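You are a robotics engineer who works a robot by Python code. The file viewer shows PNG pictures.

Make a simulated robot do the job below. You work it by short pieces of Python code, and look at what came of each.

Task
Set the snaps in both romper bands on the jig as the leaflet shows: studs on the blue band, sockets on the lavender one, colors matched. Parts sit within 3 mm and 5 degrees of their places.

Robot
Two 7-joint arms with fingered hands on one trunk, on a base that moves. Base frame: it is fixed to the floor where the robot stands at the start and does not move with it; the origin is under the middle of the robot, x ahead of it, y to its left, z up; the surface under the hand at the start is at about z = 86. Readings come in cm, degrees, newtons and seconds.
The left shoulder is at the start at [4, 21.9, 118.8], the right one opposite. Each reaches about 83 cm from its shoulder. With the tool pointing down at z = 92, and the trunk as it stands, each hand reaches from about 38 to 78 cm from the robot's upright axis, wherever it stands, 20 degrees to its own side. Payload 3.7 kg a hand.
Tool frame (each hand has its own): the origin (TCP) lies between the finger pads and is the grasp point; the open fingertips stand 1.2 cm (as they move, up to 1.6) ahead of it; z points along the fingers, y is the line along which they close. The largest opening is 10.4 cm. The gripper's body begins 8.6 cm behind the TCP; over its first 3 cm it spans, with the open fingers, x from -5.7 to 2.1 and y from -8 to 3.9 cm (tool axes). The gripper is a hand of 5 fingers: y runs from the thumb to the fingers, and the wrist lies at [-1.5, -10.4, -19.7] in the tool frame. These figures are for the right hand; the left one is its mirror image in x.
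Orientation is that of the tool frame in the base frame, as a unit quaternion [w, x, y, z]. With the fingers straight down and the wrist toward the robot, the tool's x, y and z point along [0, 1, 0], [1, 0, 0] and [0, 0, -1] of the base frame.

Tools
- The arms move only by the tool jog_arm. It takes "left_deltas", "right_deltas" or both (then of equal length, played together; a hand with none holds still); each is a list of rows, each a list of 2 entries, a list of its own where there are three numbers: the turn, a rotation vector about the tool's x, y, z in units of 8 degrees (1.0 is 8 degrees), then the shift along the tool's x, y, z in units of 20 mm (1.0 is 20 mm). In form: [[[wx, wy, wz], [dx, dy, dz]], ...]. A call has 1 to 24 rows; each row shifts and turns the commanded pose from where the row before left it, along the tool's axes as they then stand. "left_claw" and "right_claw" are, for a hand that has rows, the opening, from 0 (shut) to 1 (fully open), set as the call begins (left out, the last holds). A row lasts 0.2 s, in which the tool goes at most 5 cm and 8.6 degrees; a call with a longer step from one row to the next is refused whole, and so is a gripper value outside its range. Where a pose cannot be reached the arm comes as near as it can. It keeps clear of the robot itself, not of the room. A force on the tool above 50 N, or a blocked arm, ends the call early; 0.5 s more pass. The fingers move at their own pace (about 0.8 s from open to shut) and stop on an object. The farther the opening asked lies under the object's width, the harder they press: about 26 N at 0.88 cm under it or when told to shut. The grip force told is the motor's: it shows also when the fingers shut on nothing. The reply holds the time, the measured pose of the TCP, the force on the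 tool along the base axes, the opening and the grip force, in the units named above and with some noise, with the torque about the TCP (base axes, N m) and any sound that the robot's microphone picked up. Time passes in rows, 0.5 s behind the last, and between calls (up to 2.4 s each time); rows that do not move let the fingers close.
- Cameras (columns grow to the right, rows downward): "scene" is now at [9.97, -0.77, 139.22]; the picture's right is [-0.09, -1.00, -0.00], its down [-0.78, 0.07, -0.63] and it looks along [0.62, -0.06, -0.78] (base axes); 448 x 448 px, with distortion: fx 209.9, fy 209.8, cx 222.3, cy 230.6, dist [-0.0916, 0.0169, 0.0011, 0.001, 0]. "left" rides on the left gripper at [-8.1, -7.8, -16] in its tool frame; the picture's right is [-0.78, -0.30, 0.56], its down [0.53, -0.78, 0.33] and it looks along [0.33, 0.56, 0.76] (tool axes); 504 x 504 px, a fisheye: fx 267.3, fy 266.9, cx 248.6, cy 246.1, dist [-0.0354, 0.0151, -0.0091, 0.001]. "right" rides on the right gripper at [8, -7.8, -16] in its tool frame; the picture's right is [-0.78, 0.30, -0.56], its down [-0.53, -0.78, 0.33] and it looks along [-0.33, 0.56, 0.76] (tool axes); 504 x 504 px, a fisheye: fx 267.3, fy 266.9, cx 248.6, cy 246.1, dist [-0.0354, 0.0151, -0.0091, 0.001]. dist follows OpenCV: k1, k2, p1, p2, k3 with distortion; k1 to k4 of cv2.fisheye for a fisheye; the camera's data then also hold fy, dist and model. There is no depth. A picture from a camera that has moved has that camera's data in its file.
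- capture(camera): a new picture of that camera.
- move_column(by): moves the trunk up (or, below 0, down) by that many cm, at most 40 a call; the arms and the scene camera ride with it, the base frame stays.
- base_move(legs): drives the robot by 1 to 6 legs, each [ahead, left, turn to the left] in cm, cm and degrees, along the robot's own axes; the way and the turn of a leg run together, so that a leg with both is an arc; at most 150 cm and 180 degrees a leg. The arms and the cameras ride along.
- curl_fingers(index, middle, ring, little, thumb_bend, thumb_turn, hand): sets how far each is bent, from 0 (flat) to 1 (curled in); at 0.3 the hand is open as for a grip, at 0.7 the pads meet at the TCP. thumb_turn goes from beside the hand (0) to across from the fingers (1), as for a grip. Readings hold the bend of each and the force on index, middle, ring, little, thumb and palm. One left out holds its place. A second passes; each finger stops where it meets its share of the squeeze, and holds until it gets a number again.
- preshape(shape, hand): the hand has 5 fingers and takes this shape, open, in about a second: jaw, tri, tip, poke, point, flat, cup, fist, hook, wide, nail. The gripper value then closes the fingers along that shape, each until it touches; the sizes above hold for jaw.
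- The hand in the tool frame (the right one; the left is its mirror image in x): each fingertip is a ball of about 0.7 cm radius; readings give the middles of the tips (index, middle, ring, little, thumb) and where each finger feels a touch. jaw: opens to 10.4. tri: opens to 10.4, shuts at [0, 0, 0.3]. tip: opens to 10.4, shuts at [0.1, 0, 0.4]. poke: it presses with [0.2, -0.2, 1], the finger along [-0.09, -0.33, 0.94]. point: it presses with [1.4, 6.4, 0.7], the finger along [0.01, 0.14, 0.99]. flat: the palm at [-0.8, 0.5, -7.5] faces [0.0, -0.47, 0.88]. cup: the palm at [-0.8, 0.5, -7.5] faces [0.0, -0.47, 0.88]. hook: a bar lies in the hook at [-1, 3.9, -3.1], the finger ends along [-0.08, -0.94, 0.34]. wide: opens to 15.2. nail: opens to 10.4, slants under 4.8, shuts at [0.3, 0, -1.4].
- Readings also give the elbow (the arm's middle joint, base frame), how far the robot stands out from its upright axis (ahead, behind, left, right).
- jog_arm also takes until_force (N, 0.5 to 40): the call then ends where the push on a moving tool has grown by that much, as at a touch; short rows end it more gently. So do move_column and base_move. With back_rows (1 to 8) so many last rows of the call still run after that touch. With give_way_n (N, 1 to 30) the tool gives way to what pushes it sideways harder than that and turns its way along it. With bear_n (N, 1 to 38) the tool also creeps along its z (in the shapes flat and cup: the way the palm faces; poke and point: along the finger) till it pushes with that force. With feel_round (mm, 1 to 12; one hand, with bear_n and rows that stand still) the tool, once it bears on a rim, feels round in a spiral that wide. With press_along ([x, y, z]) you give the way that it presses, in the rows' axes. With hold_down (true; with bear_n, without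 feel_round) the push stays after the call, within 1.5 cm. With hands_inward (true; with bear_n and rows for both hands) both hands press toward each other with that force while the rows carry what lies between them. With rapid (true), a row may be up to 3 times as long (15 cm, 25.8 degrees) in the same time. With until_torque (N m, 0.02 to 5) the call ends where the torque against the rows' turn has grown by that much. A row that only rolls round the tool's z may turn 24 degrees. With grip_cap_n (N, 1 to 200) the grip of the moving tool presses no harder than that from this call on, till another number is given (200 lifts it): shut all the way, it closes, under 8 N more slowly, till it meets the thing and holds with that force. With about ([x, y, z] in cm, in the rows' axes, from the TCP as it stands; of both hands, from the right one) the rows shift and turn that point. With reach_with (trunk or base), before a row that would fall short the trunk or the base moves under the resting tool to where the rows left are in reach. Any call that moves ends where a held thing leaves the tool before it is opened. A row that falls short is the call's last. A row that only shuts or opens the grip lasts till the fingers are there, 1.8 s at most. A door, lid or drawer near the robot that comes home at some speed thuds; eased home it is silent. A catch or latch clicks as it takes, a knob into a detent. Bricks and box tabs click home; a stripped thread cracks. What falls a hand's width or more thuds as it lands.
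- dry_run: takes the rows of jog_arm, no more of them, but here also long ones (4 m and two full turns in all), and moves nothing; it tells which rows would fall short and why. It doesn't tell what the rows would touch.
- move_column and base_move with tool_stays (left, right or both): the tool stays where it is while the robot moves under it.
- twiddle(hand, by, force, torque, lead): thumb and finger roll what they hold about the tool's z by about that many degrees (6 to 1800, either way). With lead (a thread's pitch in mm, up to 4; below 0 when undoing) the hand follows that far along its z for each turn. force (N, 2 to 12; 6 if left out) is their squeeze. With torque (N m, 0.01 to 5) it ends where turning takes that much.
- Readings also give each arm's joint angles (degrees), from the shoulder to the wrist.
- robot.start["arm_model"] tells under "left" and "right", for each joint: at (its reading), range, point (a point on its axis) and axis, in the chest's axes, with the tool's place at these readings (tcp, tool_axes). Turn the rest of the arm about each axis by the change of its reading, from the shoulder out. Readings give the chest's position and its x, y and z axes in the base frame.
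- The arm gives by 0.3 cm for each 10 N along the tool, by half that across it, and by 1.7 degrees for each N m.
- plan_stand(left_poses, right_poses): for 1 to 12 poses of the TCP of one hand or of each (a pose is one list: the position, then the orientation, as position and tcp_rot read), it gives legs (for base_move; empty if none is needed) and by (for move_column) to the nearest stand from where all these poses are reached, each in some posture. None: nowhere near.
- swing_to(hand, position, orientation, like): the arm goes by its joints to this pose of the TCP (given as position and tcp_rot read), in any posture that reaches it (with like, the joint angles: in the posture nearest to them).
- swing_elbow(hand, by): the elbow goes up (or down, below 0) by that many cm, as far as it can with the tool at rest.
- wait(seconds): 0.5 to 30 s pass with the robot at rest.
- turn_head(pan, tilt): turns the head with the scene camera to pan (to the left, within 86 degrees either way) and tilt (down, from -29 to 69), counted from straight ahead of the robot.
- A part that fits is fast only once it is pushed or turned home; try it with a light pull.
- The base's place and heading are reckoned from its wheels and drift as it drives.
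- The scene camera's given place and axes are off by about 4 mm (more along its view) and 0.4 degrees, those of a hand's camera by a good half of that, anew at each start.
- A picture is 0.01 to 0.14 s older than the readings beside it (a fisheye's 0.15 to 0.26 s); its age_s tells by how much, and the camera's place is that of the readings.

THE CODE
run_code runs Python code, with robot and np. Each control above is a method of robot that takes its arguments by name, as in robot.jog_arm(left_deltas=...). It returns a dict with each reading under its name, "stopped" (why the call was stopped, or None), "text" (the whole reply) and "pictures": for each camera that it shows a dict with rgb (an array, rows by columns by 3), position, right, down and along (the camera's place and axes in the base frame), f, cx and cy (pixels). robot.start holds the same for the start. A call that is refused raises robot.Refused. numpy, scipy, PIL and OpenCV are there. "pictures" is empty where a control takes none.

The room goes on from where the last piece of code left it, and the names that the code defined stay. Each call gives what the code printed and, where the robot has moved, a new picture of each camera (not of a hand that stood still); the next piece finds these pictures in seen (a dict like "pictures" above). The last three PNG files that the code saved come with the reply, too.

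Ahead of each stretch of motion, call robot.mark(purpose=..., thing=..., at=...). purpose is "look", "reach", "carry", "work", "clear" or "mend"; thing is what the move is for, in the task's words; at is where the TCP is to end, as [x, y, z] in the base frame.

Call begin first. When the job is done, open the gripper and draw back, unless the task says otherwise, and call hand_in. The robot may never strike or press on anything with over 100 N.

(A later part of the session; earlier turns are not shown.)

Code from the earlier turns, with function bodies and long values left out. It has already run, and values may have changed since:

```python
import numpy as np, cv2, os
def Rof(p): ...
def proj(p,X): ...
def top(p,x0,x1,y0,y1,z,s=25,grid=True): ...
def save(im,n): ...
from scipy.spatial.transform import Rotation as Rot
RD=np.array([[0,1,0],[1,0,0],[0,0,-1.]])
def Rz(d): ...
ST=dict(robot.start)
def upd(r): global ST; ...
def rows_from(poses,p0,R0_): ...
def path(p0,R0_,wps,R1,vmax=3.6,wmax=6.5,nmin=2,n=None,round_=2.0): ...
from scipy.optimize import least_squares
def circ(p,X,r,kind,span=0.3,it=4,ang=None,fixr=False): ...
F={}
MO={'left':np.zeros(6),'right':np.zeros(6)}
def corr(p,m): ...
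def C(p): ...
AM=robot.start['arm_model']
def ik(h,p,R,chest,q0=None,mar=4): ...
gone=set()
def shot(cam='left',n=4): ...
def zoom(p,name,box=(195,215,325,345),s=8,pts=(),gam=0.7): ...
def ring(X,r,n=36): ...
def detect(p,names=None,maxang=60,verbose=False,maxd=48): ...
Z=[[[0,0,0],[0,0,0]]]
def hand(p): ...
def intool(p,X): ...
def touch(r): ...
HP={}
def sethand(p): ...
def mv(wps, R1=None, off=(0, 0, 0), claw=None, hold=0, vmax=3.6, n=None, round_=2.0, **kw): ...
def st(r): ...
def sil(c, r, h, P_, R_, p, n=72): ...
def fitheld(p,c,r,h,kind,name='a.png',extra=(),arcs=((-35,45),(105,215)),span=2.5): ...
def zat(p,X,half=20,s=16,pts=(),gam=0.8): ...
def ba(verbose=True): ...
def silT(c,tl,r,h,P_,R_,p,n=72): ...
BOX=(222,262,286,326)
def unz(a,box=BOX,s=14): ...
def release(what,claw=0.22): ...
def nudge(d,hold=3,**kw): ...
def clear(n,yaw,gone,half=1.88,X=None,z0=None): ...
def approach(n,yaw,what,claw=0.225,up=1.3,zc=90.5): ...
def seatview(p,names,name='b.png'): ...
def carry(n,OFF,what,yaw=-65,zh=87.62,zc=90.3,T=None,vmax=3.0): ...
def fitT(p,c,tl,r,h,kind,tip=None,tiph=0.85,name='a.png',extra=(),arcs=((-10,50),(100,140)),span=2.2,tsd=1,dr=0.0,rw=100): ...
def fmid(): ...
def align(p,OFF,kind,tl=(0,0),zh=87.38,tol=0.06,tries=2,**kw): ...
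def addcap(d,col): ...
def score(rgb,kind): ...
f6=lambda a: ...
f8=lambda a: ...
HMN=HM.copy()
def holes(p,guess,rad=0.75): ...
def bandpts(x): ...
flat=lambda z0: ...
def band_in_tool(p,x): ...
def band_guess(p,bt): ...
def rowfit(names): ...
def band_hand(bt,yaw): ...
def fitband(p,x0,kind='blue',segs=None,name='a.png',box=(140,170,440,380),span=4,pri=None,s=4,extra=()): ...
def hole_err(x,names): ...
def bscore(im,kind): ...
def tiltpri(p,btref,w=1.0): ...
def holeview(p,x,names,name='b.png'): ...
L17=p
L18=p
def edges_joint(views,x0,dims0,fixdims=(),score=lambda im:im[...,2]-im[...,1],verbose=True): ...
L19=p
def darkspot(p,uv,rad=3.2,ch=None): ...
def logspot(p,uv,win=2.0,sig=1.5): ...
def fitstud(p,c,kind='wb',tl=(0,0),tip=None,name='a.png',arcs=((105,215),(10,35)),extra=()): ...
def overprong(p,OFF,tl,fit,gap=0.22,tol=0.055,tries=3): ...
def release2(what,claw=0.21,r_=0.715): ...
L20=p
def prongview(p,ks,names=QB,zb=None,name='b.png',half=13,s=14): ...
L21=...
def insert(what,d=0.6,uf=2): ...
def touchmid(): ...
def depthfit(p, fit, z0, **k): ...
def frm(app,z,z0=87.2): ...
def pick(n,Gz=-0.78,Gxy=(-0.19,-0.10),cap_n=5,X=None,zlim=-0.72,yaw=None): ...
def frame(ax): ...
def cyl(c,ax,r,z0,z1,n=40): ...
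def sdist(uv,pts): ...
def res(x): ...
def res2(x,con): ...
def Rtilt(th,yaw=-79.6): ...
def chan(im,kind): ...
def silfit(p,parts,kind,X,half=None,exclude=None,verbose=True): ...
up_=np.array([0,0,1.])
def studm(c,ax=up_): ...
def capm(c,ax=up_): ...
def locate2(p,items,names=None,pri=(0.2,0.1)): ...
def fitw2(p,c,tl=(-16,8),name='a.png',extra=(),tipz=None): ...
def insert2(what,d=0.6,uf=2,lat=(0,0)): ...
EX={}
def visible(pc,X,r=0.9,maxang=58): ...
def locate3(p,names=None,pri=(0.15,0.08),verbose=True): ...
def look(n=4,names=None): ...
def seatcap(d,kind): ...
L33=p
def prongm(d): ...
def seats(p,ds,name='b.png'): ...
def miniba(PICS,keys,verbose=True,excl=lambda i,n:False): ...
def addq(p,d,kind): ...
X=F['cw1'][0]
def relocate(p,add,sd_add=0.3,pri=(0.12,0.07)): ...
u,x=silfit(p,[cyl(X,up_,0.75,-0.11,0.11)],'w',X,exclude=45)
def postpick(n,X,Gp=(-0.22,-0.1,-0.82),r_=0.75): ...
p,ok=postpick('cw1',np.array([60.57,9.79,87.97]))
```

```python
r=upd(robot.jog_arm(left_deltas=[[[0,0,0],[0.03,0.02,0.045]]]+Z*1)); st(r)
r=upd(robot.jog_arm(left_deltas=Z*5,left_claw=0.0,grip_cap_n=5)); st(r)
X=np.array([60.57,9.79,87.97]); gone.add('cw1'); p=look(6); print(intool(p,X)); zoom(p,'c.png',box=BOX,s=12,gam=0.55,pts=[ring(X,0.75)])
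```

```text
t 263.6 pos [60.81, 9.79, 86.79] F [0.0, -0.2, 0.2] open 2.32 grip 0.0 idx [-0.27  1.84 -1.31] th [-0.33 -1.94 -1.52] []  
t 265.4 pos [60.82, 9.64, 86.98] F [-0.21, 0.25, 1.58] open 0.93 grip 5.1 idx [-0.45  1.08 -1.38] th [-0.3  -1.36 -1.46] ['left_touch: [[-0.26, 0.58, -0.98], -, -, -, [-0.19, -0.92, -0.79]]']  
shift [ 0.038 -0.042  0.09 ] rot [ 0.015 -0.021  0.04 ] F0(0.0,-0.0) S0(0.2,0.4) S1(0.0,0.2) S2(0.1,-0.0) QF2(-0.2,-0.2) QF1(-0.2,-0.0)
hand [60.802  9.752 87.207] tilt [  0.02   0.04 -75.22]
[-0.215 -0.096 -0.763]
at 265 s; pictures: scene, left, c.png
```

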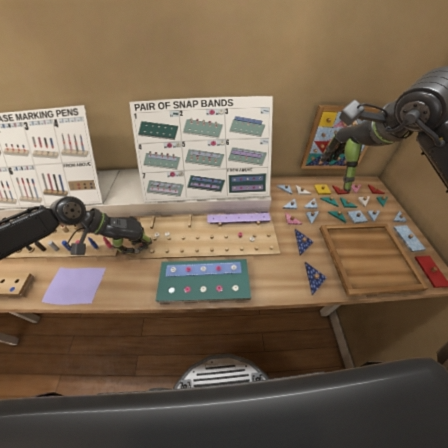

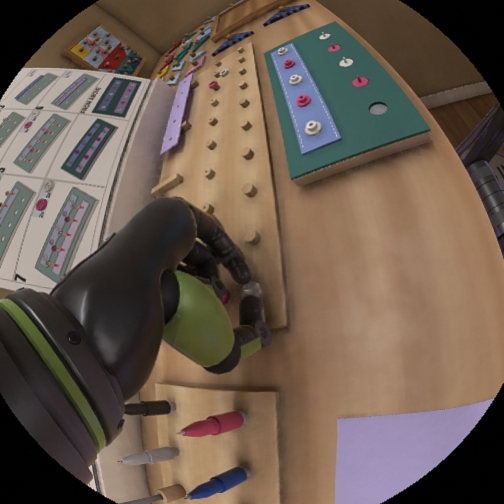

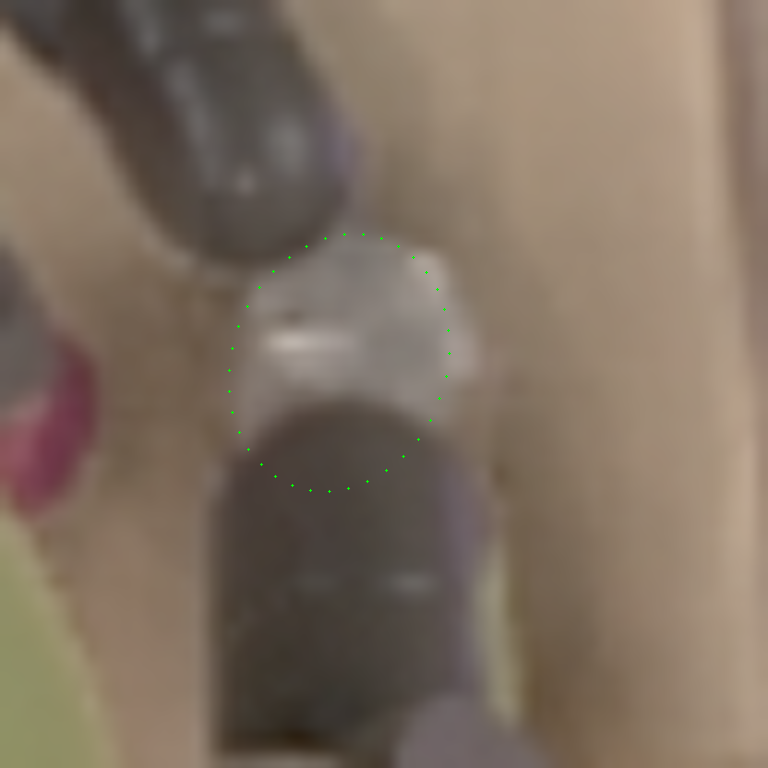

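```python
T=F['F0'][0]; OFF=np.array([-0.33,fmid()[1]-0.03,-0.85])
p=carry('F0',OFF,'white cap',zh=87.62); L36=p
OFF,tl=fitT(p,OFF,[0,0],0.75,0.22,'white',extra=[ring(T+[0,0,.125],0.8)]); print('err',intool(p,T)-OFF,touchmid())
```

```text
t 268.7 pos [47.95, -1.37, 87.29] F [0.14, -0.07, -0.01] open 0.88 grip 5.1 idx [-0.31  1.19 -1.26] th [-0.3  -1.36 -1.6 ] ['left_touch: [[-0.15, 0.63, -0.86], -, -, -, [-0.1, -0.78, -0.83]]']  
shift [-0.031 -0.058 -0.027] rot [ 0.007 -0.004  0.008] S3(0.1,0.2) S4(-0.0,0.0) QF4(-0.0,-0.1) QF3(0.0,0.0) QF2(0.1,-0.2) QF1(-0.1,0.1)
hand [47.876 -1.408 87.525] tilt [  0.16  -0.23 -64.86]
target in tool [-0.443 -0.305 -0.124]
held [-0.353 -0.149 -0.85 ] tilt [0.04  0.106] res 0.11 finger mid [-0.305 -0.085 -1.43 ]
err [-0.09  -0.155  0.726] [-0.125 -0.075 -0.845]
at 269 s; pictures: scene, left, a.png
```

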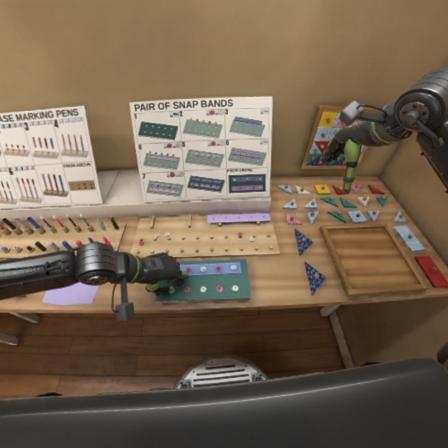

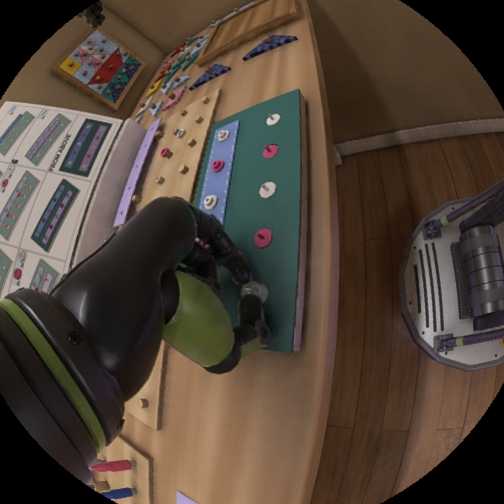

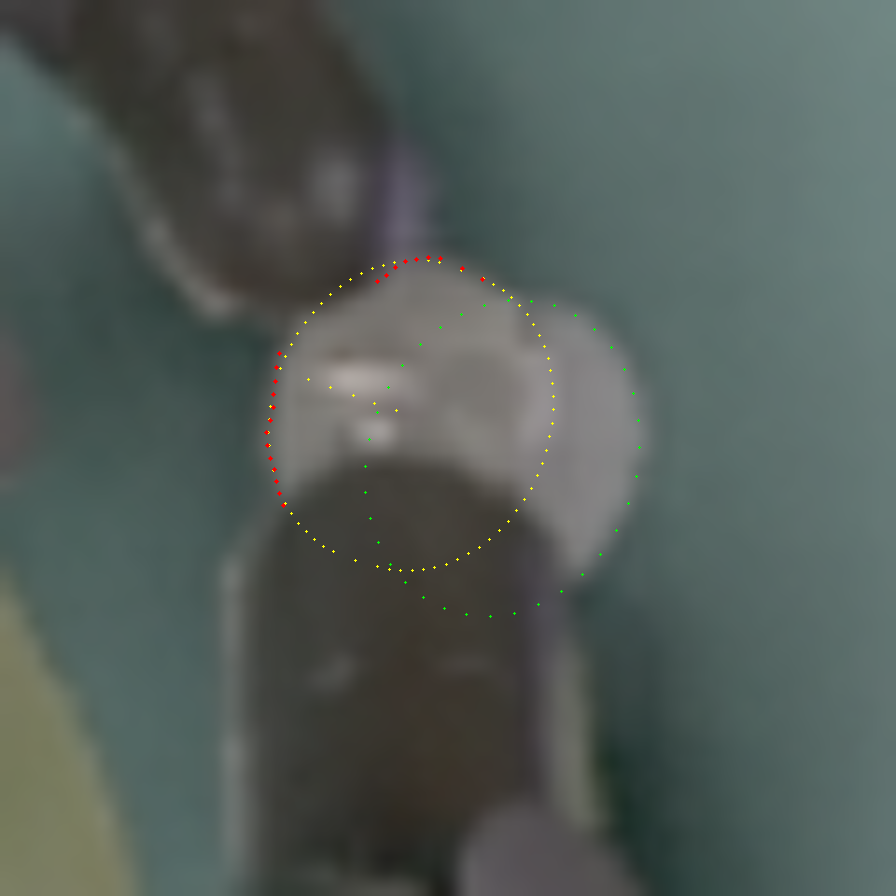

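```python
OFF=OFF+0.04*np.array([0.5,0.48,1])
p,OFF,ok=align(p,OFF,'white',tol=0.07,tries=2); e=intool(p,T)-OFF; print(ok,e)
if np.hypot(*e[:2])<0.07 and e[1]<0.035: p=release('white cap')
```

```text
t 269.6 pos [47.72, -1.29, 87.07] F [-0.21, -0.06, 0.52] open 0.88 grip 5.8 idx [-0.31  1.19 -1.26] th [-0.3  -1.36 -1.6 ] ['left_touch: [[-0.28, 0.7, -0.89], -, -, -, [-0.06, -0.8, -0.82]]']  
shift [0.089 0.05  0.003] rot [ 0.002 -0.015  0.016] S3(0.1,0.2) S4(-0.1,0.1) QF4(-0.1,-0.2) QF3(0.1,0.0) QF2(0.1,-0.2) QF1(-0.1,0.1)
hand [47.774 -1.312 87.366] tilt [  0.21  -0.23 -64.82]
held [-0.312 -0.105 -0.81 ] tilt [0.065 0.174] res 0.25 finger mid [-0.305 -0.085 -1.43 ]
err [-0.079 -0.07   0.528]
t 270.5 pos [47.59, -1.42, 87.1] F [-0.06, 0.08, 0.14] open 0.88 grip 5.1 idx [-0.31  1.19 -1.26] th [-0.3  -1.36 -1.6 ] ['left_touch: [[-0.16, 0.59, -0.88], -, -, -, [-0.13, -0.81, -0.79]]']  
shift [ 0.017 -0.086  0.071] rot [ 0.018 -0.025 -0.014] S3(0.1,0.3) S4(0.0,0.0) QF4(0.1,-0.1) QF3(0.1,0.0) QF2(-0.0,-0.2) QF1(-0.2,0.1)
hand [47.684 -1.33  87.377] tilt [  0.27  -0.18 -64.89]
held [-0.317 -0.11  -0.81 ] tilt [0.144 0.321] res 0.23 finger mid [-0.305 -0.085 -1.43 ]
err [ 0.015 -0.043  0.539]
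True [ 0.015 -0.043  0.539]
t 272.0 pos [47.6, -1.42, 87.1] F [0.15, -0.05, 0.23] open 2.34 grip 0.0 idx [-0.22  1.98 -1.36] th [-0.35 -1.9  -1.5 ] []  
shift [ 0.014 -0.084  0.087] rot [ 0.02  -0.027 -0.018] S3(0.1,0.3) S4(0.0,0.0) QF4(0.1,-0.1) QF3(0.1,0.0) QF2(0.0,-0.2) QF1(-0.2,0.1)
hand [47.684 -1.331 87.394] tilt [  0.27  -0.19 -64.89]
at 272 s; pictures: scene, left, b.png, a.png
```

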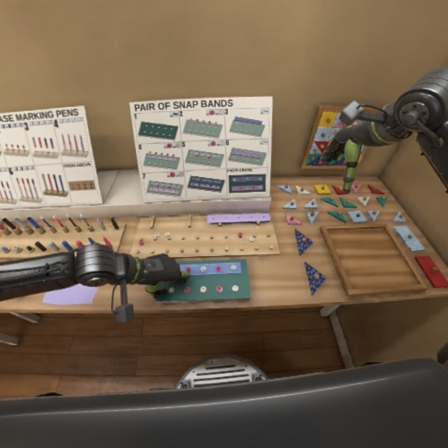

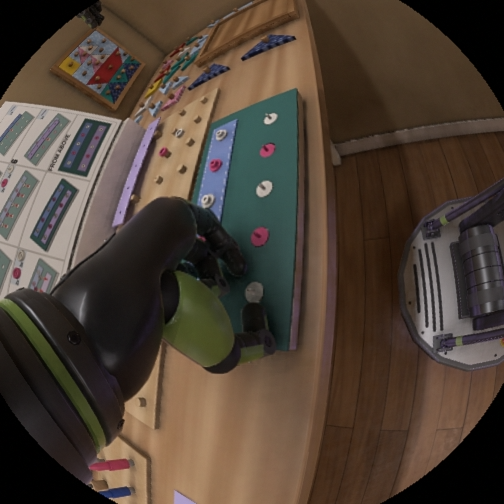

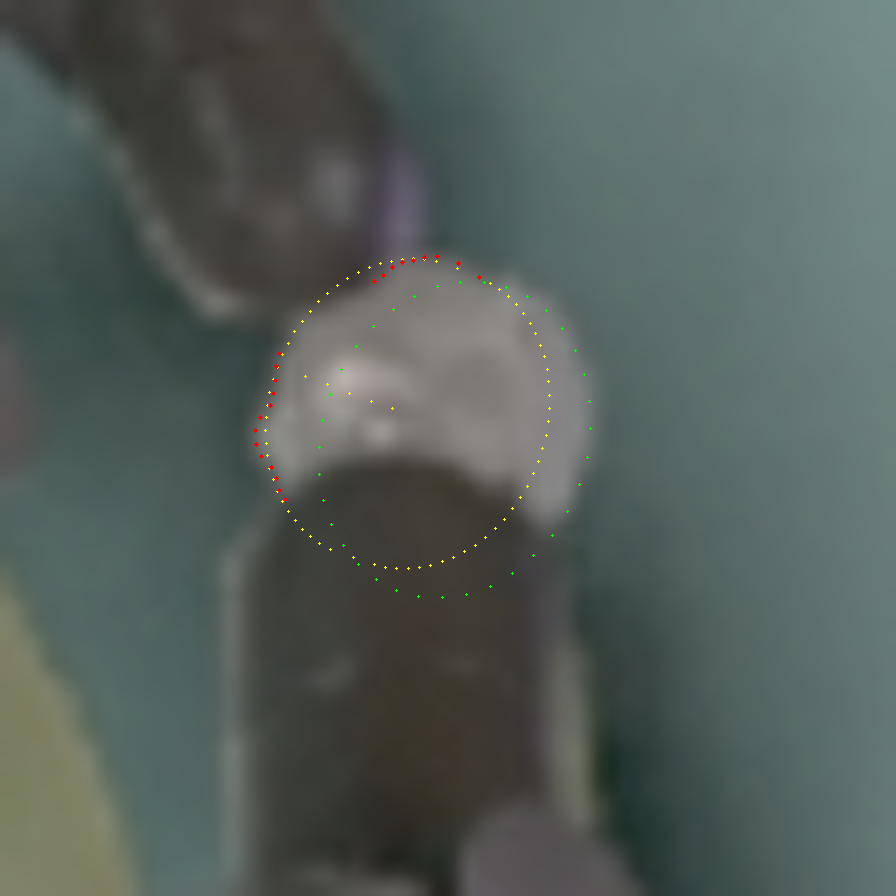

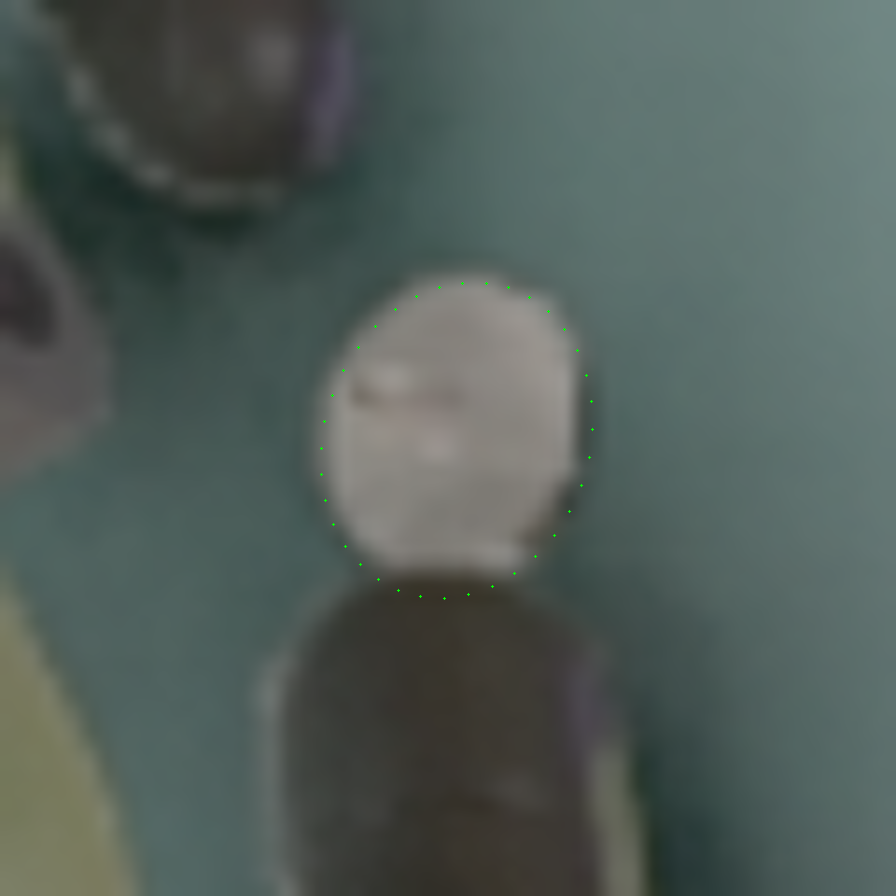

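```python
L37=p
def Rlean(yaw,a): return Rz(yaw)@RD@Rot.from_rotvec([-a,0,0],degrees=True).as_matrix()   # a>0: top leans toward the robot, finger side rises
print(Rlean(-3,6))
ch=np.array(ST['chest position'])
for nm,P_ in (('pick',[67.0,-19.7,88.7]),('place',[44.5,-7.3,88.7]),('place2',[44.5,-7.3,91.5])):
    for a in (0,6,10):
        e,q=ik('left',np.array(P_),Rlean(-3,a),ch); print(nm,a,round(e,2),np.round(q))
print(AM['left']['range'])
ims=[np.clip(v['f32'],0,255).astype(np.uint8) for v in (L18,L19,L20,L21)]
save(np.vstack([np.hstack(ims[:2]),np.hstack(ims[2:])]),'a.png')
for v in (L17,L18,L19,L20,L21): print(np.round(v['tips'],1).tolist(),np.round(hand(v)[0],2))
```

```text
[[ 0.052  0.993  0.104]
 [ 0.999 -0.052 -0.005]
 [ 0.     0.105 -0.995]]
pick 0 0.0 [ 74.   5. -89.  84.  38. -80.  79.]
pick 6 0.0 [ 71.   6. -88.  88.  28. -81.  82.]
pick 10 0.0 [ 68.   7. -87.  90.  21. -82.  83.]
place 0 0.51 [  58.   26.  -91.  140.   23. -111.   97.]
place 6 1.11 [  68.   22. -105.  140.   22. -111.  110.]
place 10 1.35 [  16.   17.  -66.  140.  -23. -111.   54.]
place2 0 1.24 [  69.   23.  -93.  140.   36. -111.  105.]
place2 6 1.97 [  78.   18. -104.  140.   35. -111.  116.]
place2 10 2.32 [  85.   13. -113.  140.   35. -111.  126.]
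[[-66.0, 170.0], [-23.0, 147.0], [-147.0, 147.0], [2.0, 144.0], [-164.0, 164.0], [-115.0, 115.0], [-172.0, 172.0]]
[[-0.8, 3.0, 0.4], [0.8, 3.1, 0.4], [2.5, -0.7, -5.5], [3.6, -0.9, -6.3], [0.0, -3.2, 0.2]] [ 53.35 -10.    89.31]
[[0.0, 6.0, 0.2], [0.8, -0.4, -4.4], [2.5, -0.7, -5.5], [3.6, -0.9, -6.3], [0.0, -5.9, 0.0]] [59.35 -4.9  92.51]
[[-0.3, 1.6, -1.5], [0.8, -0.5, -4.8], [2.5, -0.7, -5.5], [3.6, -0.8, -6.3], [-0.1, -1.8, -1.5]] [61.86 -2.9  87.81]
[[-0.2, 2.0, -1.4], [0.9, -0.5, -4.6], [2.5, -0.7, -5.5], [3.6, -0.7, -6.2], [-0.2, -2.0, -1.5]] [66.06 -3.63 87.89]
[[-0.4, 0.7, -1.3], [0.9, -0.2, -5.4], [2.5, -0.6, -6.1], [3.6, -0.7, -6.8], [-0.2, -1.4, -1.4]] [53.38 -5.92 88.32]
at 272 s; pictures: a.png
```

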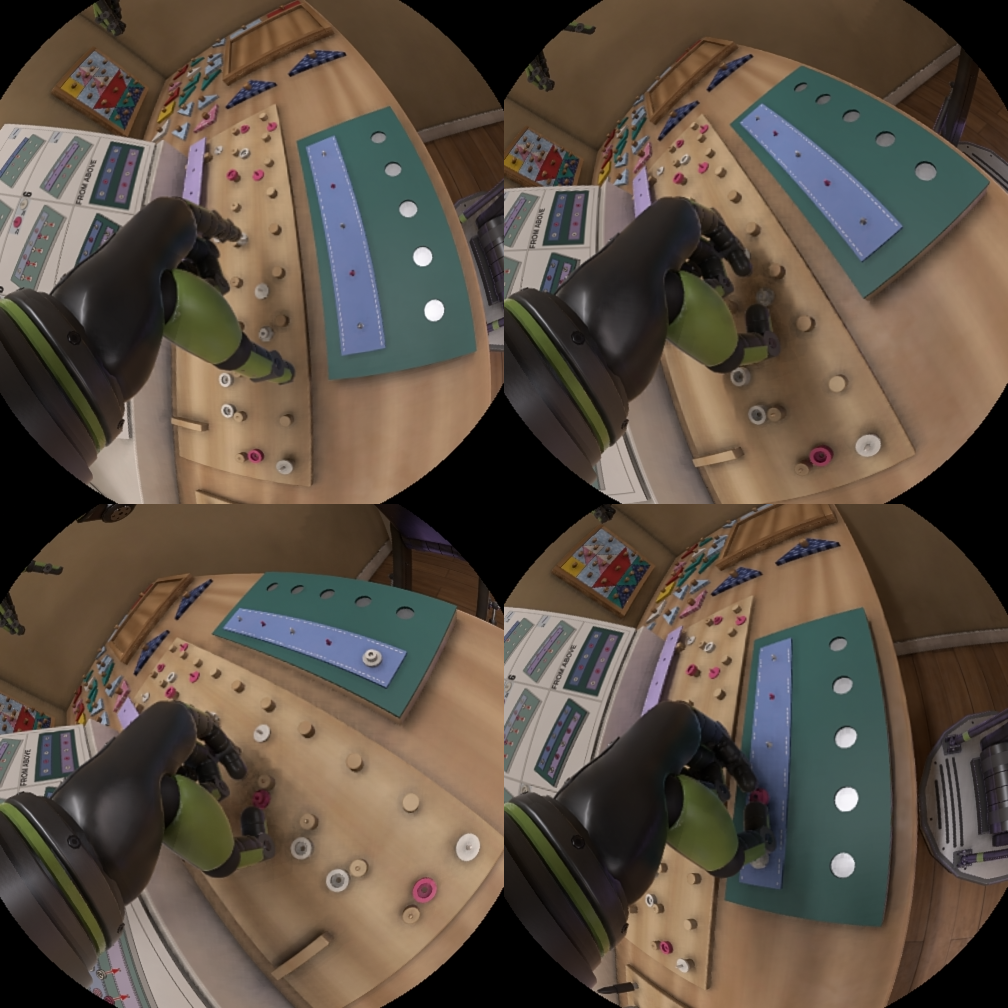

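```python
poses={'pick':([67.0,-19.7,88.7],Rlean(-3,6)),'pickhi':([66.0,-19.7,93],Rlean(-3,6)),'place':([44.5,-7.3,88.7],Rlean(-3,6)),'placehi':([44.5,-7.3,92],Rlean(-3,8)),
'kw1':([66.5,4.5,86.4],Rlean(-105,0)),'kw2':([66.5,1.3,86.4],Rlean(-40,0)),'kw3':([62.1,-25.1,86.4],Rlean(-90,0)),'kw3b':([62.1,-25.1,86.4],Rlean(45,0)),'kp1':([63.7,9.2,86.4],Rlean(-80,0)),'kp2':([63.7,-21.6,87.4],Rlean(-65,0)),'F0':([47.5,-1.3,87.4],Rlean(-65,0)),'F4':([46.7,-18,87.4],Rlean(-65,0))}
for dx in (0,4,6,8,10):
    print('back',dx)
    for n,(P_,R_) in poses.items():
        e,q=ik('left',np.array(P_),R_,ch-[dx,0,0]); print('  ',n,round(e,2),np.round(q).astype(int).tolist(),end=';')
    print()
```

```text
back 0
   pick 0.0 [71, 6, -88, 88, 28, -81, 82];   pickhi 0.0 [77, 7, -89, 92, 35, -85, 84];   place 1.11 [68, 22, -105, 140, 22, -111, 110];   placehi 2.29 [82, 15, -108, 140, 37, -111, 121];   kw1 0.01 [72, 35, -82, 63, 115, -76, -85];   kw2 0.0 [75, 46, -93, 98, 65, -42, 20];   kw3 0.0 [74, 5, -89, 68, 96, -51, -35];   kw3b 0.34 [70, -19, -90, 59, 39, -105, 120];   kp1 0.0 [71, 52, -85, 84, 111, -56, -60];   kp2 0.0 [75, 13, -91, 82, 73, -46, 6];   F0 0.0 [73, 60, -98, 132, 59, -43, 14];   F4 0.0 [68, 25, -93, 123, 45, -60, 39];
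back 4
   pick 0.0 [72, 4, -88, 78, 31, -75, 78];   pickhi 0.0 [77, 6, -87, 83, 35, -79, 78];   place 0.0 [55, 29, -88, 138, 13, -106, 90];   placehi 0.37 [61, 27, -88, 140, 19, -111, 93];   kw1 0.0 [73, 26, -80, 45, 115, -81, -92];   kw2 0.0 [75, 41, -91, 87, 72, -42, 11];   kw3 0.0 [70, 0, -79, 53, 93, -58, -46];   kw3b 1.1 [72, -19, -90, 52, 40, -98, 116];   kp1 0.0 [73, 46, -85, 72, 115, -60, -66];   kp2 0.0 [74, 10, -88, 70, 79, -47, -6];   F0 0.0 [75, 57, -97, 124, 68, -42, 7];   F4 0.0 [71, 25, -94, 115, 51, -54, 33];
back 6
   pick 0.0 [74, 3, -89, 72, 33, -71, 76];   pickhi 0.0 [78, 4, -88, 78, 37, -76, 76];   place 0.0 [60, 30, -90, 135, 17, -102, 92];   placehi 0.0 [63, 29, -87, 138, 20, -106, 92];   kw1 0.01 [74, 19, -77, 31, 113, -85, -98];   kw2 0.0 [75, 38, -90, 82, 76, -42, 6];   kw3 0.0 [70, -4, -76, 44, 94, -61, -52];   kw3b 1.58 [73, -19, -90, 49, 40, -95, 114];   kp1 0.0 [72, 42, -83, 65, 115, -62, -68];   kp2 0.0 [74, 7, -86, 63, 82, -48, -12];   F0 0.0 [75, 55, -97, 120, 71, -41, 3];   F4 0.0 [73, 25, -94, 111, 54, -52, 29];
back 8
   pick 0.0 [75, 1, -89, 66, 35, -68, 73];   pickhi 0.0 [79, 3, -88, 72, 38, -73, 74];   place 0.0 [57, 30, -85, 132, 17, -100, 87];   placehi 0.0 [68, 30, -91, 135, 23, -101, 94];   kw1 0.59 [75, 13, -73, 18, 109, -87, -104];   kw2 0.0 [74, 36, -88, 75, 79, -43, 1];   kw3 0.0 [72, -10, -74, 31, 96, -63, -60];   kw3b 2.12 [73, -19, -90, 46, 40, -91, 112];   kp1 0.0 [71, 38, -78, 57, 112, -66, -71];   kp2 0.0 [73, 4, -83, 56, 84, -50, -18];   F0 0.0 [75, 53, -95, 115, 75, -42, -1];   F4 0.0 [74, 24, -94, 107, 58, -50, 25];
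back 10
   pick 0.0 [76, -1, -90, 60, 37, -64, 71];   pickhi 0.0 [80, 1, -89, 66, 40, -69, 71];   place 0.0 [59, 31, -85, 128, 19, -96, 86];   placehi 0.0 [65, 31, -86, 131, 23, -99, 89];   kw1 1.78 [76, 13, -76, 18, 111, -84, -104];   kw2 0.0 [74, 32, -86, 68, 82, -44, -5];   kw3 0.5 [74, -15, -72, 18, 98, -63, -68];   kw3b 2.72 [74, -19, -90, 43, 40, -87, 110];   kp1 0.01 [71, 32, -75, 48, 111, -70, -75];   kp2 0.0 [73, 1, -81, 47, 87, -51, -25];   F0 0.0 [75, 51, -94, 111, 79, -42, -5];   F4 0.0 [75, 24, -94, 103, 61, -48, 21];
at 272 s; pictures: none, as the robot has not moved
```

```python
g2=set(gone)|{'hl'}
for n,gg in (('kw2',g2),('kw1',g2),('kw1',g2|{'kw2'}),('kw2',g2|{'kw1'}),('kw3',g2),('kw3',g2|{'kp2'}),('kp1',g2),('kp2',g2),('kp2',g2|{'kw3'})):
    o=[]
    for y in range(-125,50,5):
        c_=clear(n,y,gg)
        if c_>0.05:
            X=F[n][0]; e,q=ik('left',np.array([X[0],X[1],86.4]),Rlean(y,0),ch-[5.5,0,0]); o.append('%d:%.2f%s'%(y,c_,'' if e<0.05 and q[3]>25 else '(X)'))
    print(n,sorted(gg-g2),' '.join(o))
```

```text
kw2 [] -45:0.30 -40:0.50 -35:0.39 -30:0.27 -25:0.15
kw1 [] -125:0.25(X) -120:0.39(X) -115:0.26(X) -110:0.13 40:0.11 45:0.23
kw1 ['kw2'] -125:0.25(X) -120:0.49(X) -115:0.58(X) -110:0.66 -105:0.74 -100:0.68 -95:0.53 -90:0.22 40:0.11 45:0.23
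kw2 ['kw1'] -115:0.09(X) -110:0.19 -105:0.28 -100:0.38 -95:0.48 -90:0.25 -45:0.30 -40:0.50 -35:0.39 -30:0.27 -25:0.15
kw3 [] 35:0.15(X) 40:0.33(X) 45:0.14(X)
kw3 ['kp2'] 35:0.15(X) 40:0.40(X) 45:0.60(X)
kp1 [] -115:0.06 -110:0.17 -105:0.28 -100:0.38 -95:0.49 -90:0.58 -85:0.68 -80:0.67 -75:0.59 -70:0.51 -65:0.42 -60:0.33 -55:0.24 -50:0.15 -45:0.06
kp2 [] -125:0.77(X) -120:0.73(X) -115:0.73(X) -110:0.74(X) -105:0.61(X) -100:0.38 -95:0.22 -90:0.17 -85:0.22 -80:0.37 -75:0.60 -70:0.80 -65:1.03 -60:1.28 -55:1.48 -50:1.37 -45:1.33 -40:1.38 -35:1.50 -30:1.33 -25:1.06 -20:0.83 -15:0.66 -10:0.56 -5:0.51 0:0.52 5:0.58 10:0.71 15:0.90 20:1.14 25:1.17 30:0.99 35:0.83 40:0.67 45:0.55(X)
kp2 ['kw3'] -125:1.53(X) -120:1.28(X) -115:1.04(X) -110:0.81(X) -105:0.61(X) -100:0.38 -95:0.22 -90:0.17 -85:0.22 -80:0.37 -75:0.60 -70:0.80 -65:1.03 -60:1.28 -55:1.48 -50:1.37 -45:1.33 -40:1.38 -35:1.50 -30:1.33 -25:1.06 -20:0.83 -15:0.66 -10:0.56 -5:0.51 0:0.52 5:0.58 10:0.71 15:0.90 20:1.14 25:1.42 30:1.44 35:1.34 40:1.32 45:1.38(X)
at 272 s; pictures: none, as the robot has not moved
```

```python
seatcap('F0','w')
R1=Rlean(-3,4); hov=np.array([65.8,-19.7,93.0])
robot.mark(purpose='reach',thing='lavender band',at=[67.0,-19.7,88.7])
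p0,R0_=HP['p'],HP['R']
ps=[(p0+[0,0,0.5],R0_),(p0+[0,0,1.4],R0_)]+path(p0+[0,0,1.4],R0_,[[p0[0]+1,p0[1]-1,92],hov],R1,round_=2.0)
rows=rows_from(ps,p0,R0_); t=robot.dry_run(left_deltas=rows)['text']; print(len(rows),t)
if 'every row is in reach' in t:
    r=upd(robot.jog_arm(left_deltas=rows+Z*2)); HP['p'],HP['R']=ps[-1]; st(r)
    p=look(6); L38=p; print(ST['robot x, y, heading'])
    addq(p,'F0','w'); seats(p,['F0','F1','F2','F3','F4'])
```

```text
15 every row is in reach
left fingertips at the last pose, as now bent (base frame): [[67.7, -19.9, 94.2], [65.2, -18.7, 97.3], [65.0, -17.1, 98.3], [64.8, -15.9, 98.9], [63.9, -19.8, 94.0]]
t 275.6 pos [65.87, -19.79, 92.64] F [-0.08, -0.18, 0.22] open 2.35 grip 0.2 idx [-0.22  1.98 -1.36] th [-0.35 -1.9  -1.5 ] []  
shift [-0.086  0.115 -0.134] rot [-0.074 -0.021  0.122] hl2(0.3,-0.2) hl3(-0.1,0.1) hl4(-0.7,-0.1) kw3(0.2,0.8) kp2(-0.1,0.9) S1(0.4,-0.2) S2(0.3,-0.0) S3(-0.0,0.1) S4(-0.2,0.0)
hand [ 65.813 -19.586  92.715] tilt [-0.07 -3.82 -3.17]
[14.14, -12.16, -0.1]
visible []
at 276 s; pictures: scene, left
```

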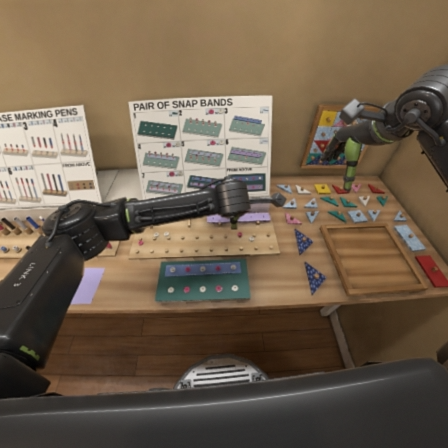

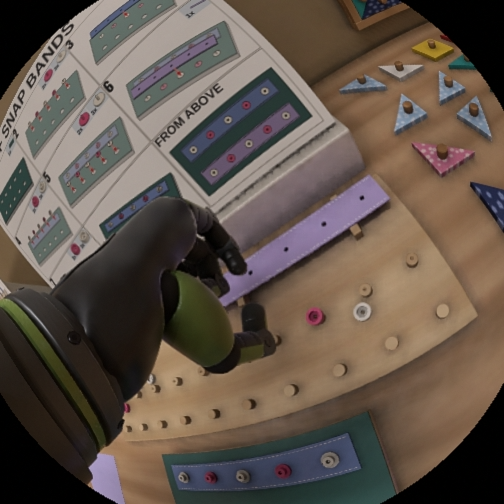

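```python
r=upd(robot.base_move(legs=[[-5.5,0,0]],tool_stays='left')); st(r); print(r['robot x, y, heading'],r['left_joint angles'])
r=upd(robot.curl_fingers(index=0.3,middle=0.3,ring=1.0,little=1.0,thumb_bend=0.75,thumb_turn=0.97,hand='left')); st(r); print(r['left_fingertips'],r['left_bend'],r['left_finger forces'])
p=shot(n=8); L39=p; p['o']=locate3(p,pri=(0.4,0.2)); sethand(p); print(HP['p'])
```

```text
t 277.5 pos [65.99, -19.68, 92.45] F [0.7, 0.3, 0.0] open 2.35 grip 0.0 idx [-0.22  1.98 -1.36] th [-0.35 -1.9  -1.5 ] []  
[8.28, -12.52, 0.2] [76.7, 4.2, -85.3, 78.2, 37.2, -78.0, 74.7]
t 278.7 pos [65.79, -19.71, 92.59] F [-0.24, -0.28, 0.1] open 1.5 grip 0.0 idx [-0.56  1.4  -1.11] th [-0.94 -1.48 -0.92] []  
[[-0.56, 1.4, -1.11], [1.02, -0.23, -4.1], [2.45, -0.87, -6.02], [3.69, -1.01, -6.58], [-0.94, -1.48, -0.92]] [0.72, 0.89, 0.98, 0.99, 0.54, 1.0] [0.0, 0.0, 0.0, 0.0, 0.0, 0.0]
shift [ 0.172  0.029 -0.134] rot [-0.418 -0.078  0.272] hl2(0.3,-0.2) hl3(-0.1,0.0) hl4(-1.1,-0.1) kw3(0.1,0.1) kp2(-0.1,0.3) S1(-0.0,-0.1) S2(0.1,-0.0) S3(0.0,-0.1) S4(0.0,-0.4)
[ 65.926 -19.576  92.642]
at 279 s; pictures: scene, right, left
```

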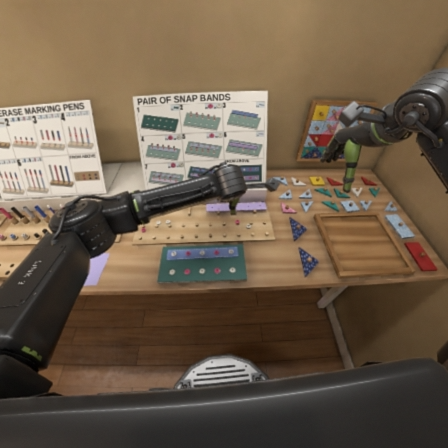

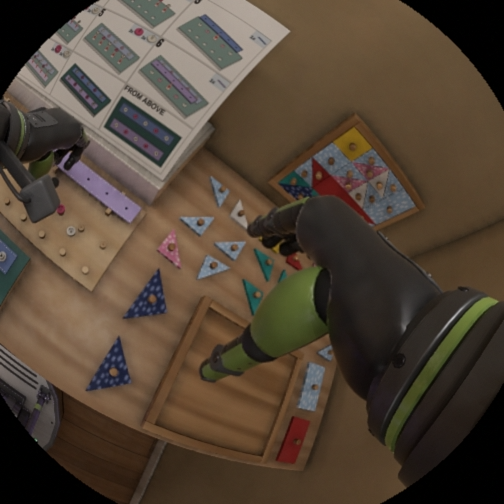

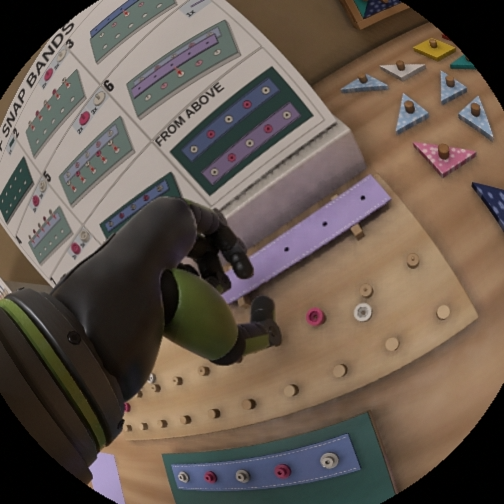

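```python
print(r['text'])
r2=robot.capture(camera='left'); print(r2['text'])
```

```text
t: 278.7
left_position: [65.79, -19.71, 92.59]
left_tcp_rot: [0.025, 0.722, 0.691, 0.022]
left_wrist_force: [-0.3, -0.6, 1.1]
left_mean force: [-0.24, -0.28, 0.1]
left_moment: [-0.03, -0.04, 0.0]
left_opening: 1.5
left_finger_force: 0.0
left_shape: fingers
left_bend: [0.72, 0.89, 0.98, 0.99, 0.54, 1.0]
left_finger forces: [0.0, 0.0, 0.0, 0.0, 0.0, 0.0]
left_fingertips: [[-0.56, 1.4, -1.11], [1.02, -0.23, -4.1], [2.45, -0.87, -6.02], [3.69, -1.01, -6.58], [-0.94, -1.48, -0.92]]
left_joint angles: [76.8, 4.3, -85.3, 78.4, 37.2, -78.1, 74.8]
left_elbow: [43.64, 10.2, 111.91]
right_position: [57.7, -43.71, 110.43]
right_tcp_rot: [0.0, 0.707, 0.708, 0.0]
right_wrist_force: [-0.8, -0.5, -0.1]
right_mean force: [-0.06, -0.33, -0.16]
right_moment: [0.01, -0.02, 0.0]
right_opening: 10.37
right_finger_force: 0.1
right_shape: jaw
right_bend: [0.3, 0.3, 0.3, 0.3, 0.3, 0.97]
right_finger forces: [0.1, 0.0, 0.0, 0.0, 0.0, 0.0]
right_fingertips: [[0.58, 5.8, 0.26], [-1.1, 5.91, 0.45], [-2.91, 5.86, 0.0], [-4.31, 5.75, -1.92], [0.02, -5.91, 0.18]]
right_joint angles: [69.2, 61.6, -40.2, 111.7, -113.8, 94.6, -142.3]
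right_elbow: [28.24, -61.4, 114.54]
trunk travel left (down, up): [-42.6, 4.6]
robot x, y, heading: [8.28, -12.52, 0.2]
stands out: [62.5, 32.5, 28.2, 57.2]
chest position: [9.04, -12.51, 118.91]
chest axes: [[1.0, 0.0025, -0.0027], [-0.0025, 1.0, 0.0019], [0.0027, -0.0019, 1.0]]
head pan, tilt: [-5.1, 51.0]
taken
at 279 s; pictures: none, as the robot has not moved
```

```python
r=mv([[66.4,-19.75,91.2]],Rlean(-3,4),n=4,hold=2,grip_cap_n=12); print(r['left_fingertips'],r['left_bend'],r['left_shape'])
```

```text
t 280.4 pos [66.29, -19.81, 91.19] F [0.16, 0.08, -0.27] open 0.28 grip 0.2 idx [-0.53  2.23 -0.23] th [-0.73  0.51 -0.37] []  
[[-0.53, 2.23, -0.23], [1.02, 1.28, -1.99], [2.48, -0.99, -6.34], [3.59, -0.95, -6.76], [-0.73, 0.51, -0.37]] [0.63, 0.75, 1.0, 1.0, 0.8, 1.0] fingers
at 280 s; pictures: scene, left
```

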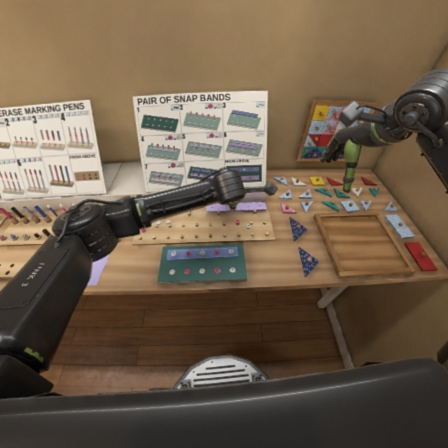

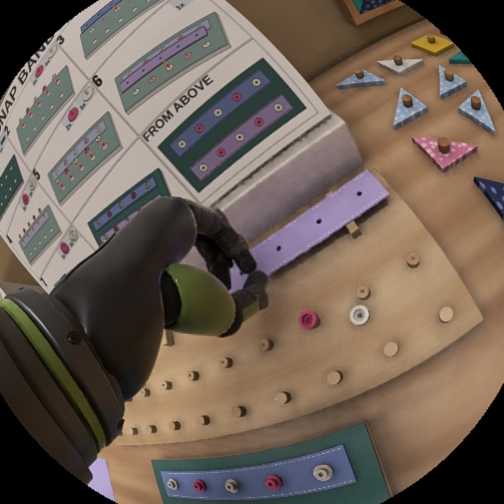

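```python
r=upd(robot.curl_fingers(index=0.3,middle=0.3,ring=1.0,little=1.0,thumb_bend=0.72,thumb_turn=0.97,hand='left')); st(r); print(r['left_fingertips'],r['left_bend'],r['left_finger forces'])
```

```text
t 281.7 pos [66.31, -19.81, 91.16] F [0.0, -0.14, -0.1] open 1.89 grip 0.1 idx [-0.58  2.87  0.15] th [-0.37 -0.29  0.17] []  
[[-0.58, 2.87, 0.15], [1.16, 3.17, -0.98], [2.48, -0.99, -6.34], [3.59, -0.95, -6.76], [-0.37, -0.29, 0.17]] [0.54, 0.58, 1.0, 1.0, 0.73, 1.0] [0.0, 0.0, 0.1, 0.0, 0.0, 0.1]
at 282 s; pictures: scene, left
```

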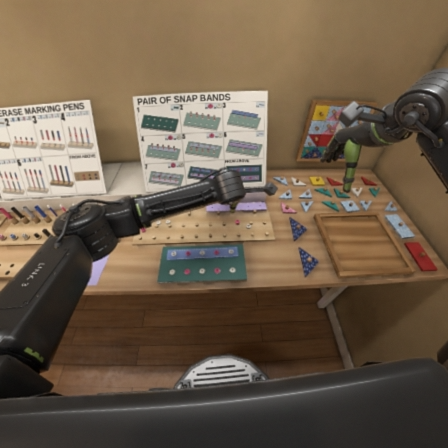

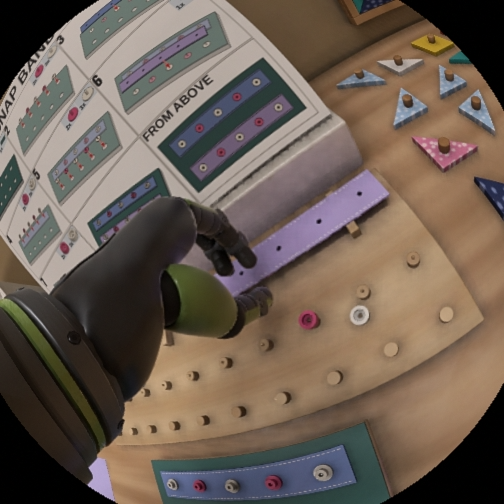

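```python
r=upd(robot.wait(seconds=3)); st(r); print(r['left_fingertips'],r['left_bend'],r['left_finger forces'])
p=shot(n=8); L40=p; p['o']=locate3(p,pri=(0.4,0.2)); sethand(p); print(HP['p'])
zoom(p,'a.png',box=(140,150,400,380),s=4)
```

```text
t 284.7 pos [66.31, -19.8, 91.16] F [0.14, 0.08, 0.06] open 4.5 grip 0.1 idx [-0.57  5.55  0.45] th [-0.37 -0.29  0.17] []  
[[-0.57, 5.55, 0.45], [1.12, 5.39, 0.28], [2.48, -0.99, -6.34], [3.59, -0.95, -6.76], [-0.37, -0.29, 0.17]] [0.33, 0.34, 1.0, 1.0, 0.74, 1.0] [0.0, 0.0, 0.0, 0.1, 0.1, 0.0]
shift [ 0.154  0.14  -0.152] rot [-0.451 -0.058  0.234] hl2(0.3,-0.2) hl3(-0.2,-0.1) hl4(-1.0,-0.0) kw3(0.1,0.1) kp2(-0.1,0.2) S0(0.0,0.1) S1(-0.0,-0.1) S2(0.1,-0.1) S3(-0.0,-0.1) S4(-0.0,-0.3)
[ 66.37  -19.745  91.193]
at 285 s; pictures: scene, left, a.png
```

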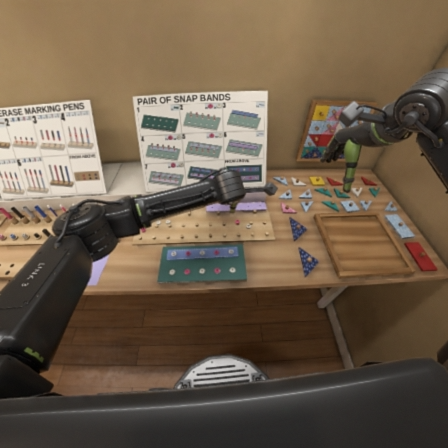

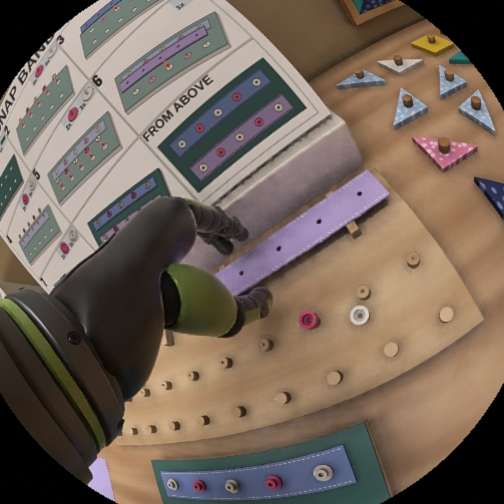

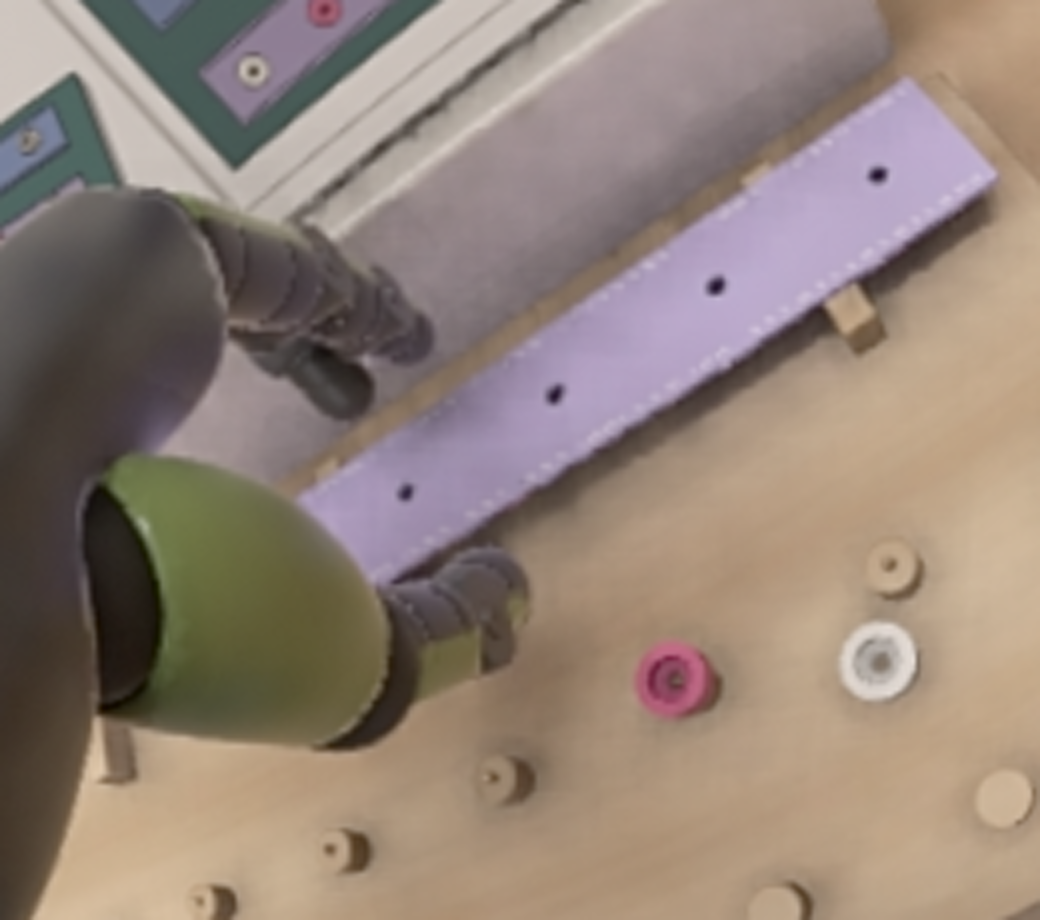

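```python
def mkmask():
    M=HMN.copy().astype(np.uint8)
    cv2.fillPoly(M,[np.array([(185,192),(222,205),(255,226),(250,248),(232,258),(205,250)],np.int32),np.array([(200,262),(240,288),(276,282),(280,318),(235,345),(190,340)],np.int32)],1)
    return M>0
HM=mkmask()
PRI=(0.25,0.2)
def look(n=4,names=None):
    p=shot(n=n); p['o']=locate3(p,names,pri=PRI); sethand(p); print('hand',HP['p'],'tilt',np.round(Rot.from_matrix(HP['R']@RD.T).as_rotvec(degrees=True),2)); return p
R1=Rlean(-2.95,4); cB=np.array([70.45,-22.08,88.22]); Pg=np.r_[(cB-3.3*(Rz(-2.95)@[1,0,0])-0.1*R1[:,0])[:2],88.57]; print(Pg)
r=mv([Pg+[-0.1,0.3,2.2],Pg+[0,0,1.15]],R1,n=5,round_=0.6,hold=3); print(r['left_fingertips'])
p=look(8); L41=p; print('band centre in tool',intool(p,cB))
tips=HP['p']+np.array(ST['left_fingertips'])@HP['R'].T; print('tips',tips[[0,1,4]],'behind centre',(tips[[0,1,4]]-cB)@(Rz(-2.95)@[1,0,0]))
zoom(p,'a.png',box=(180,170,400,360),s=5,pts=[cB+np.array([[sx*1.683,y,0.11] for sx in(-1,1) for y in np.arange(-10.3,4,0.5)])@Rz(-2.95).T])
```

```text
[ 67.149 -22.01   88.57 ]
t 286.4 pos [67.08, -22.18, 89.62] F [-0.01, 0.23, -0.08] open 4.56 grip 0.1 idx [-0.56  5.8   0.36] th [-0.46 -0.21  0.01] []  
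[[-0.56, 5.8, 0.36], [1.02, 5.91, 0.33], [2.48, -0.99, -6.34], [3.59, -0.95, -6.76], [-0.46, -0.21, 0.01]]
shift [ 0.003  0.097 -0.271] rot [-0.01   0.105  0.126] hl3(-0.0,-0.1) hl4(-1.1,0.1) kw3(0.1,0.0)
hand [ 67.265 -22.016  89.656] tilt [-0.39 -4.41 -2.78]
band centre in tool [0.099 3.064 1.676]
tips [[ 73.042 -22.858  89.746]
 [ 73.226 -21.285  89.776]
 [ 67.034 -22.466  89.632]] behind centre [ 2.628  2.731 -3.391]
at 286 s; pictures: scene, left, a.png
```

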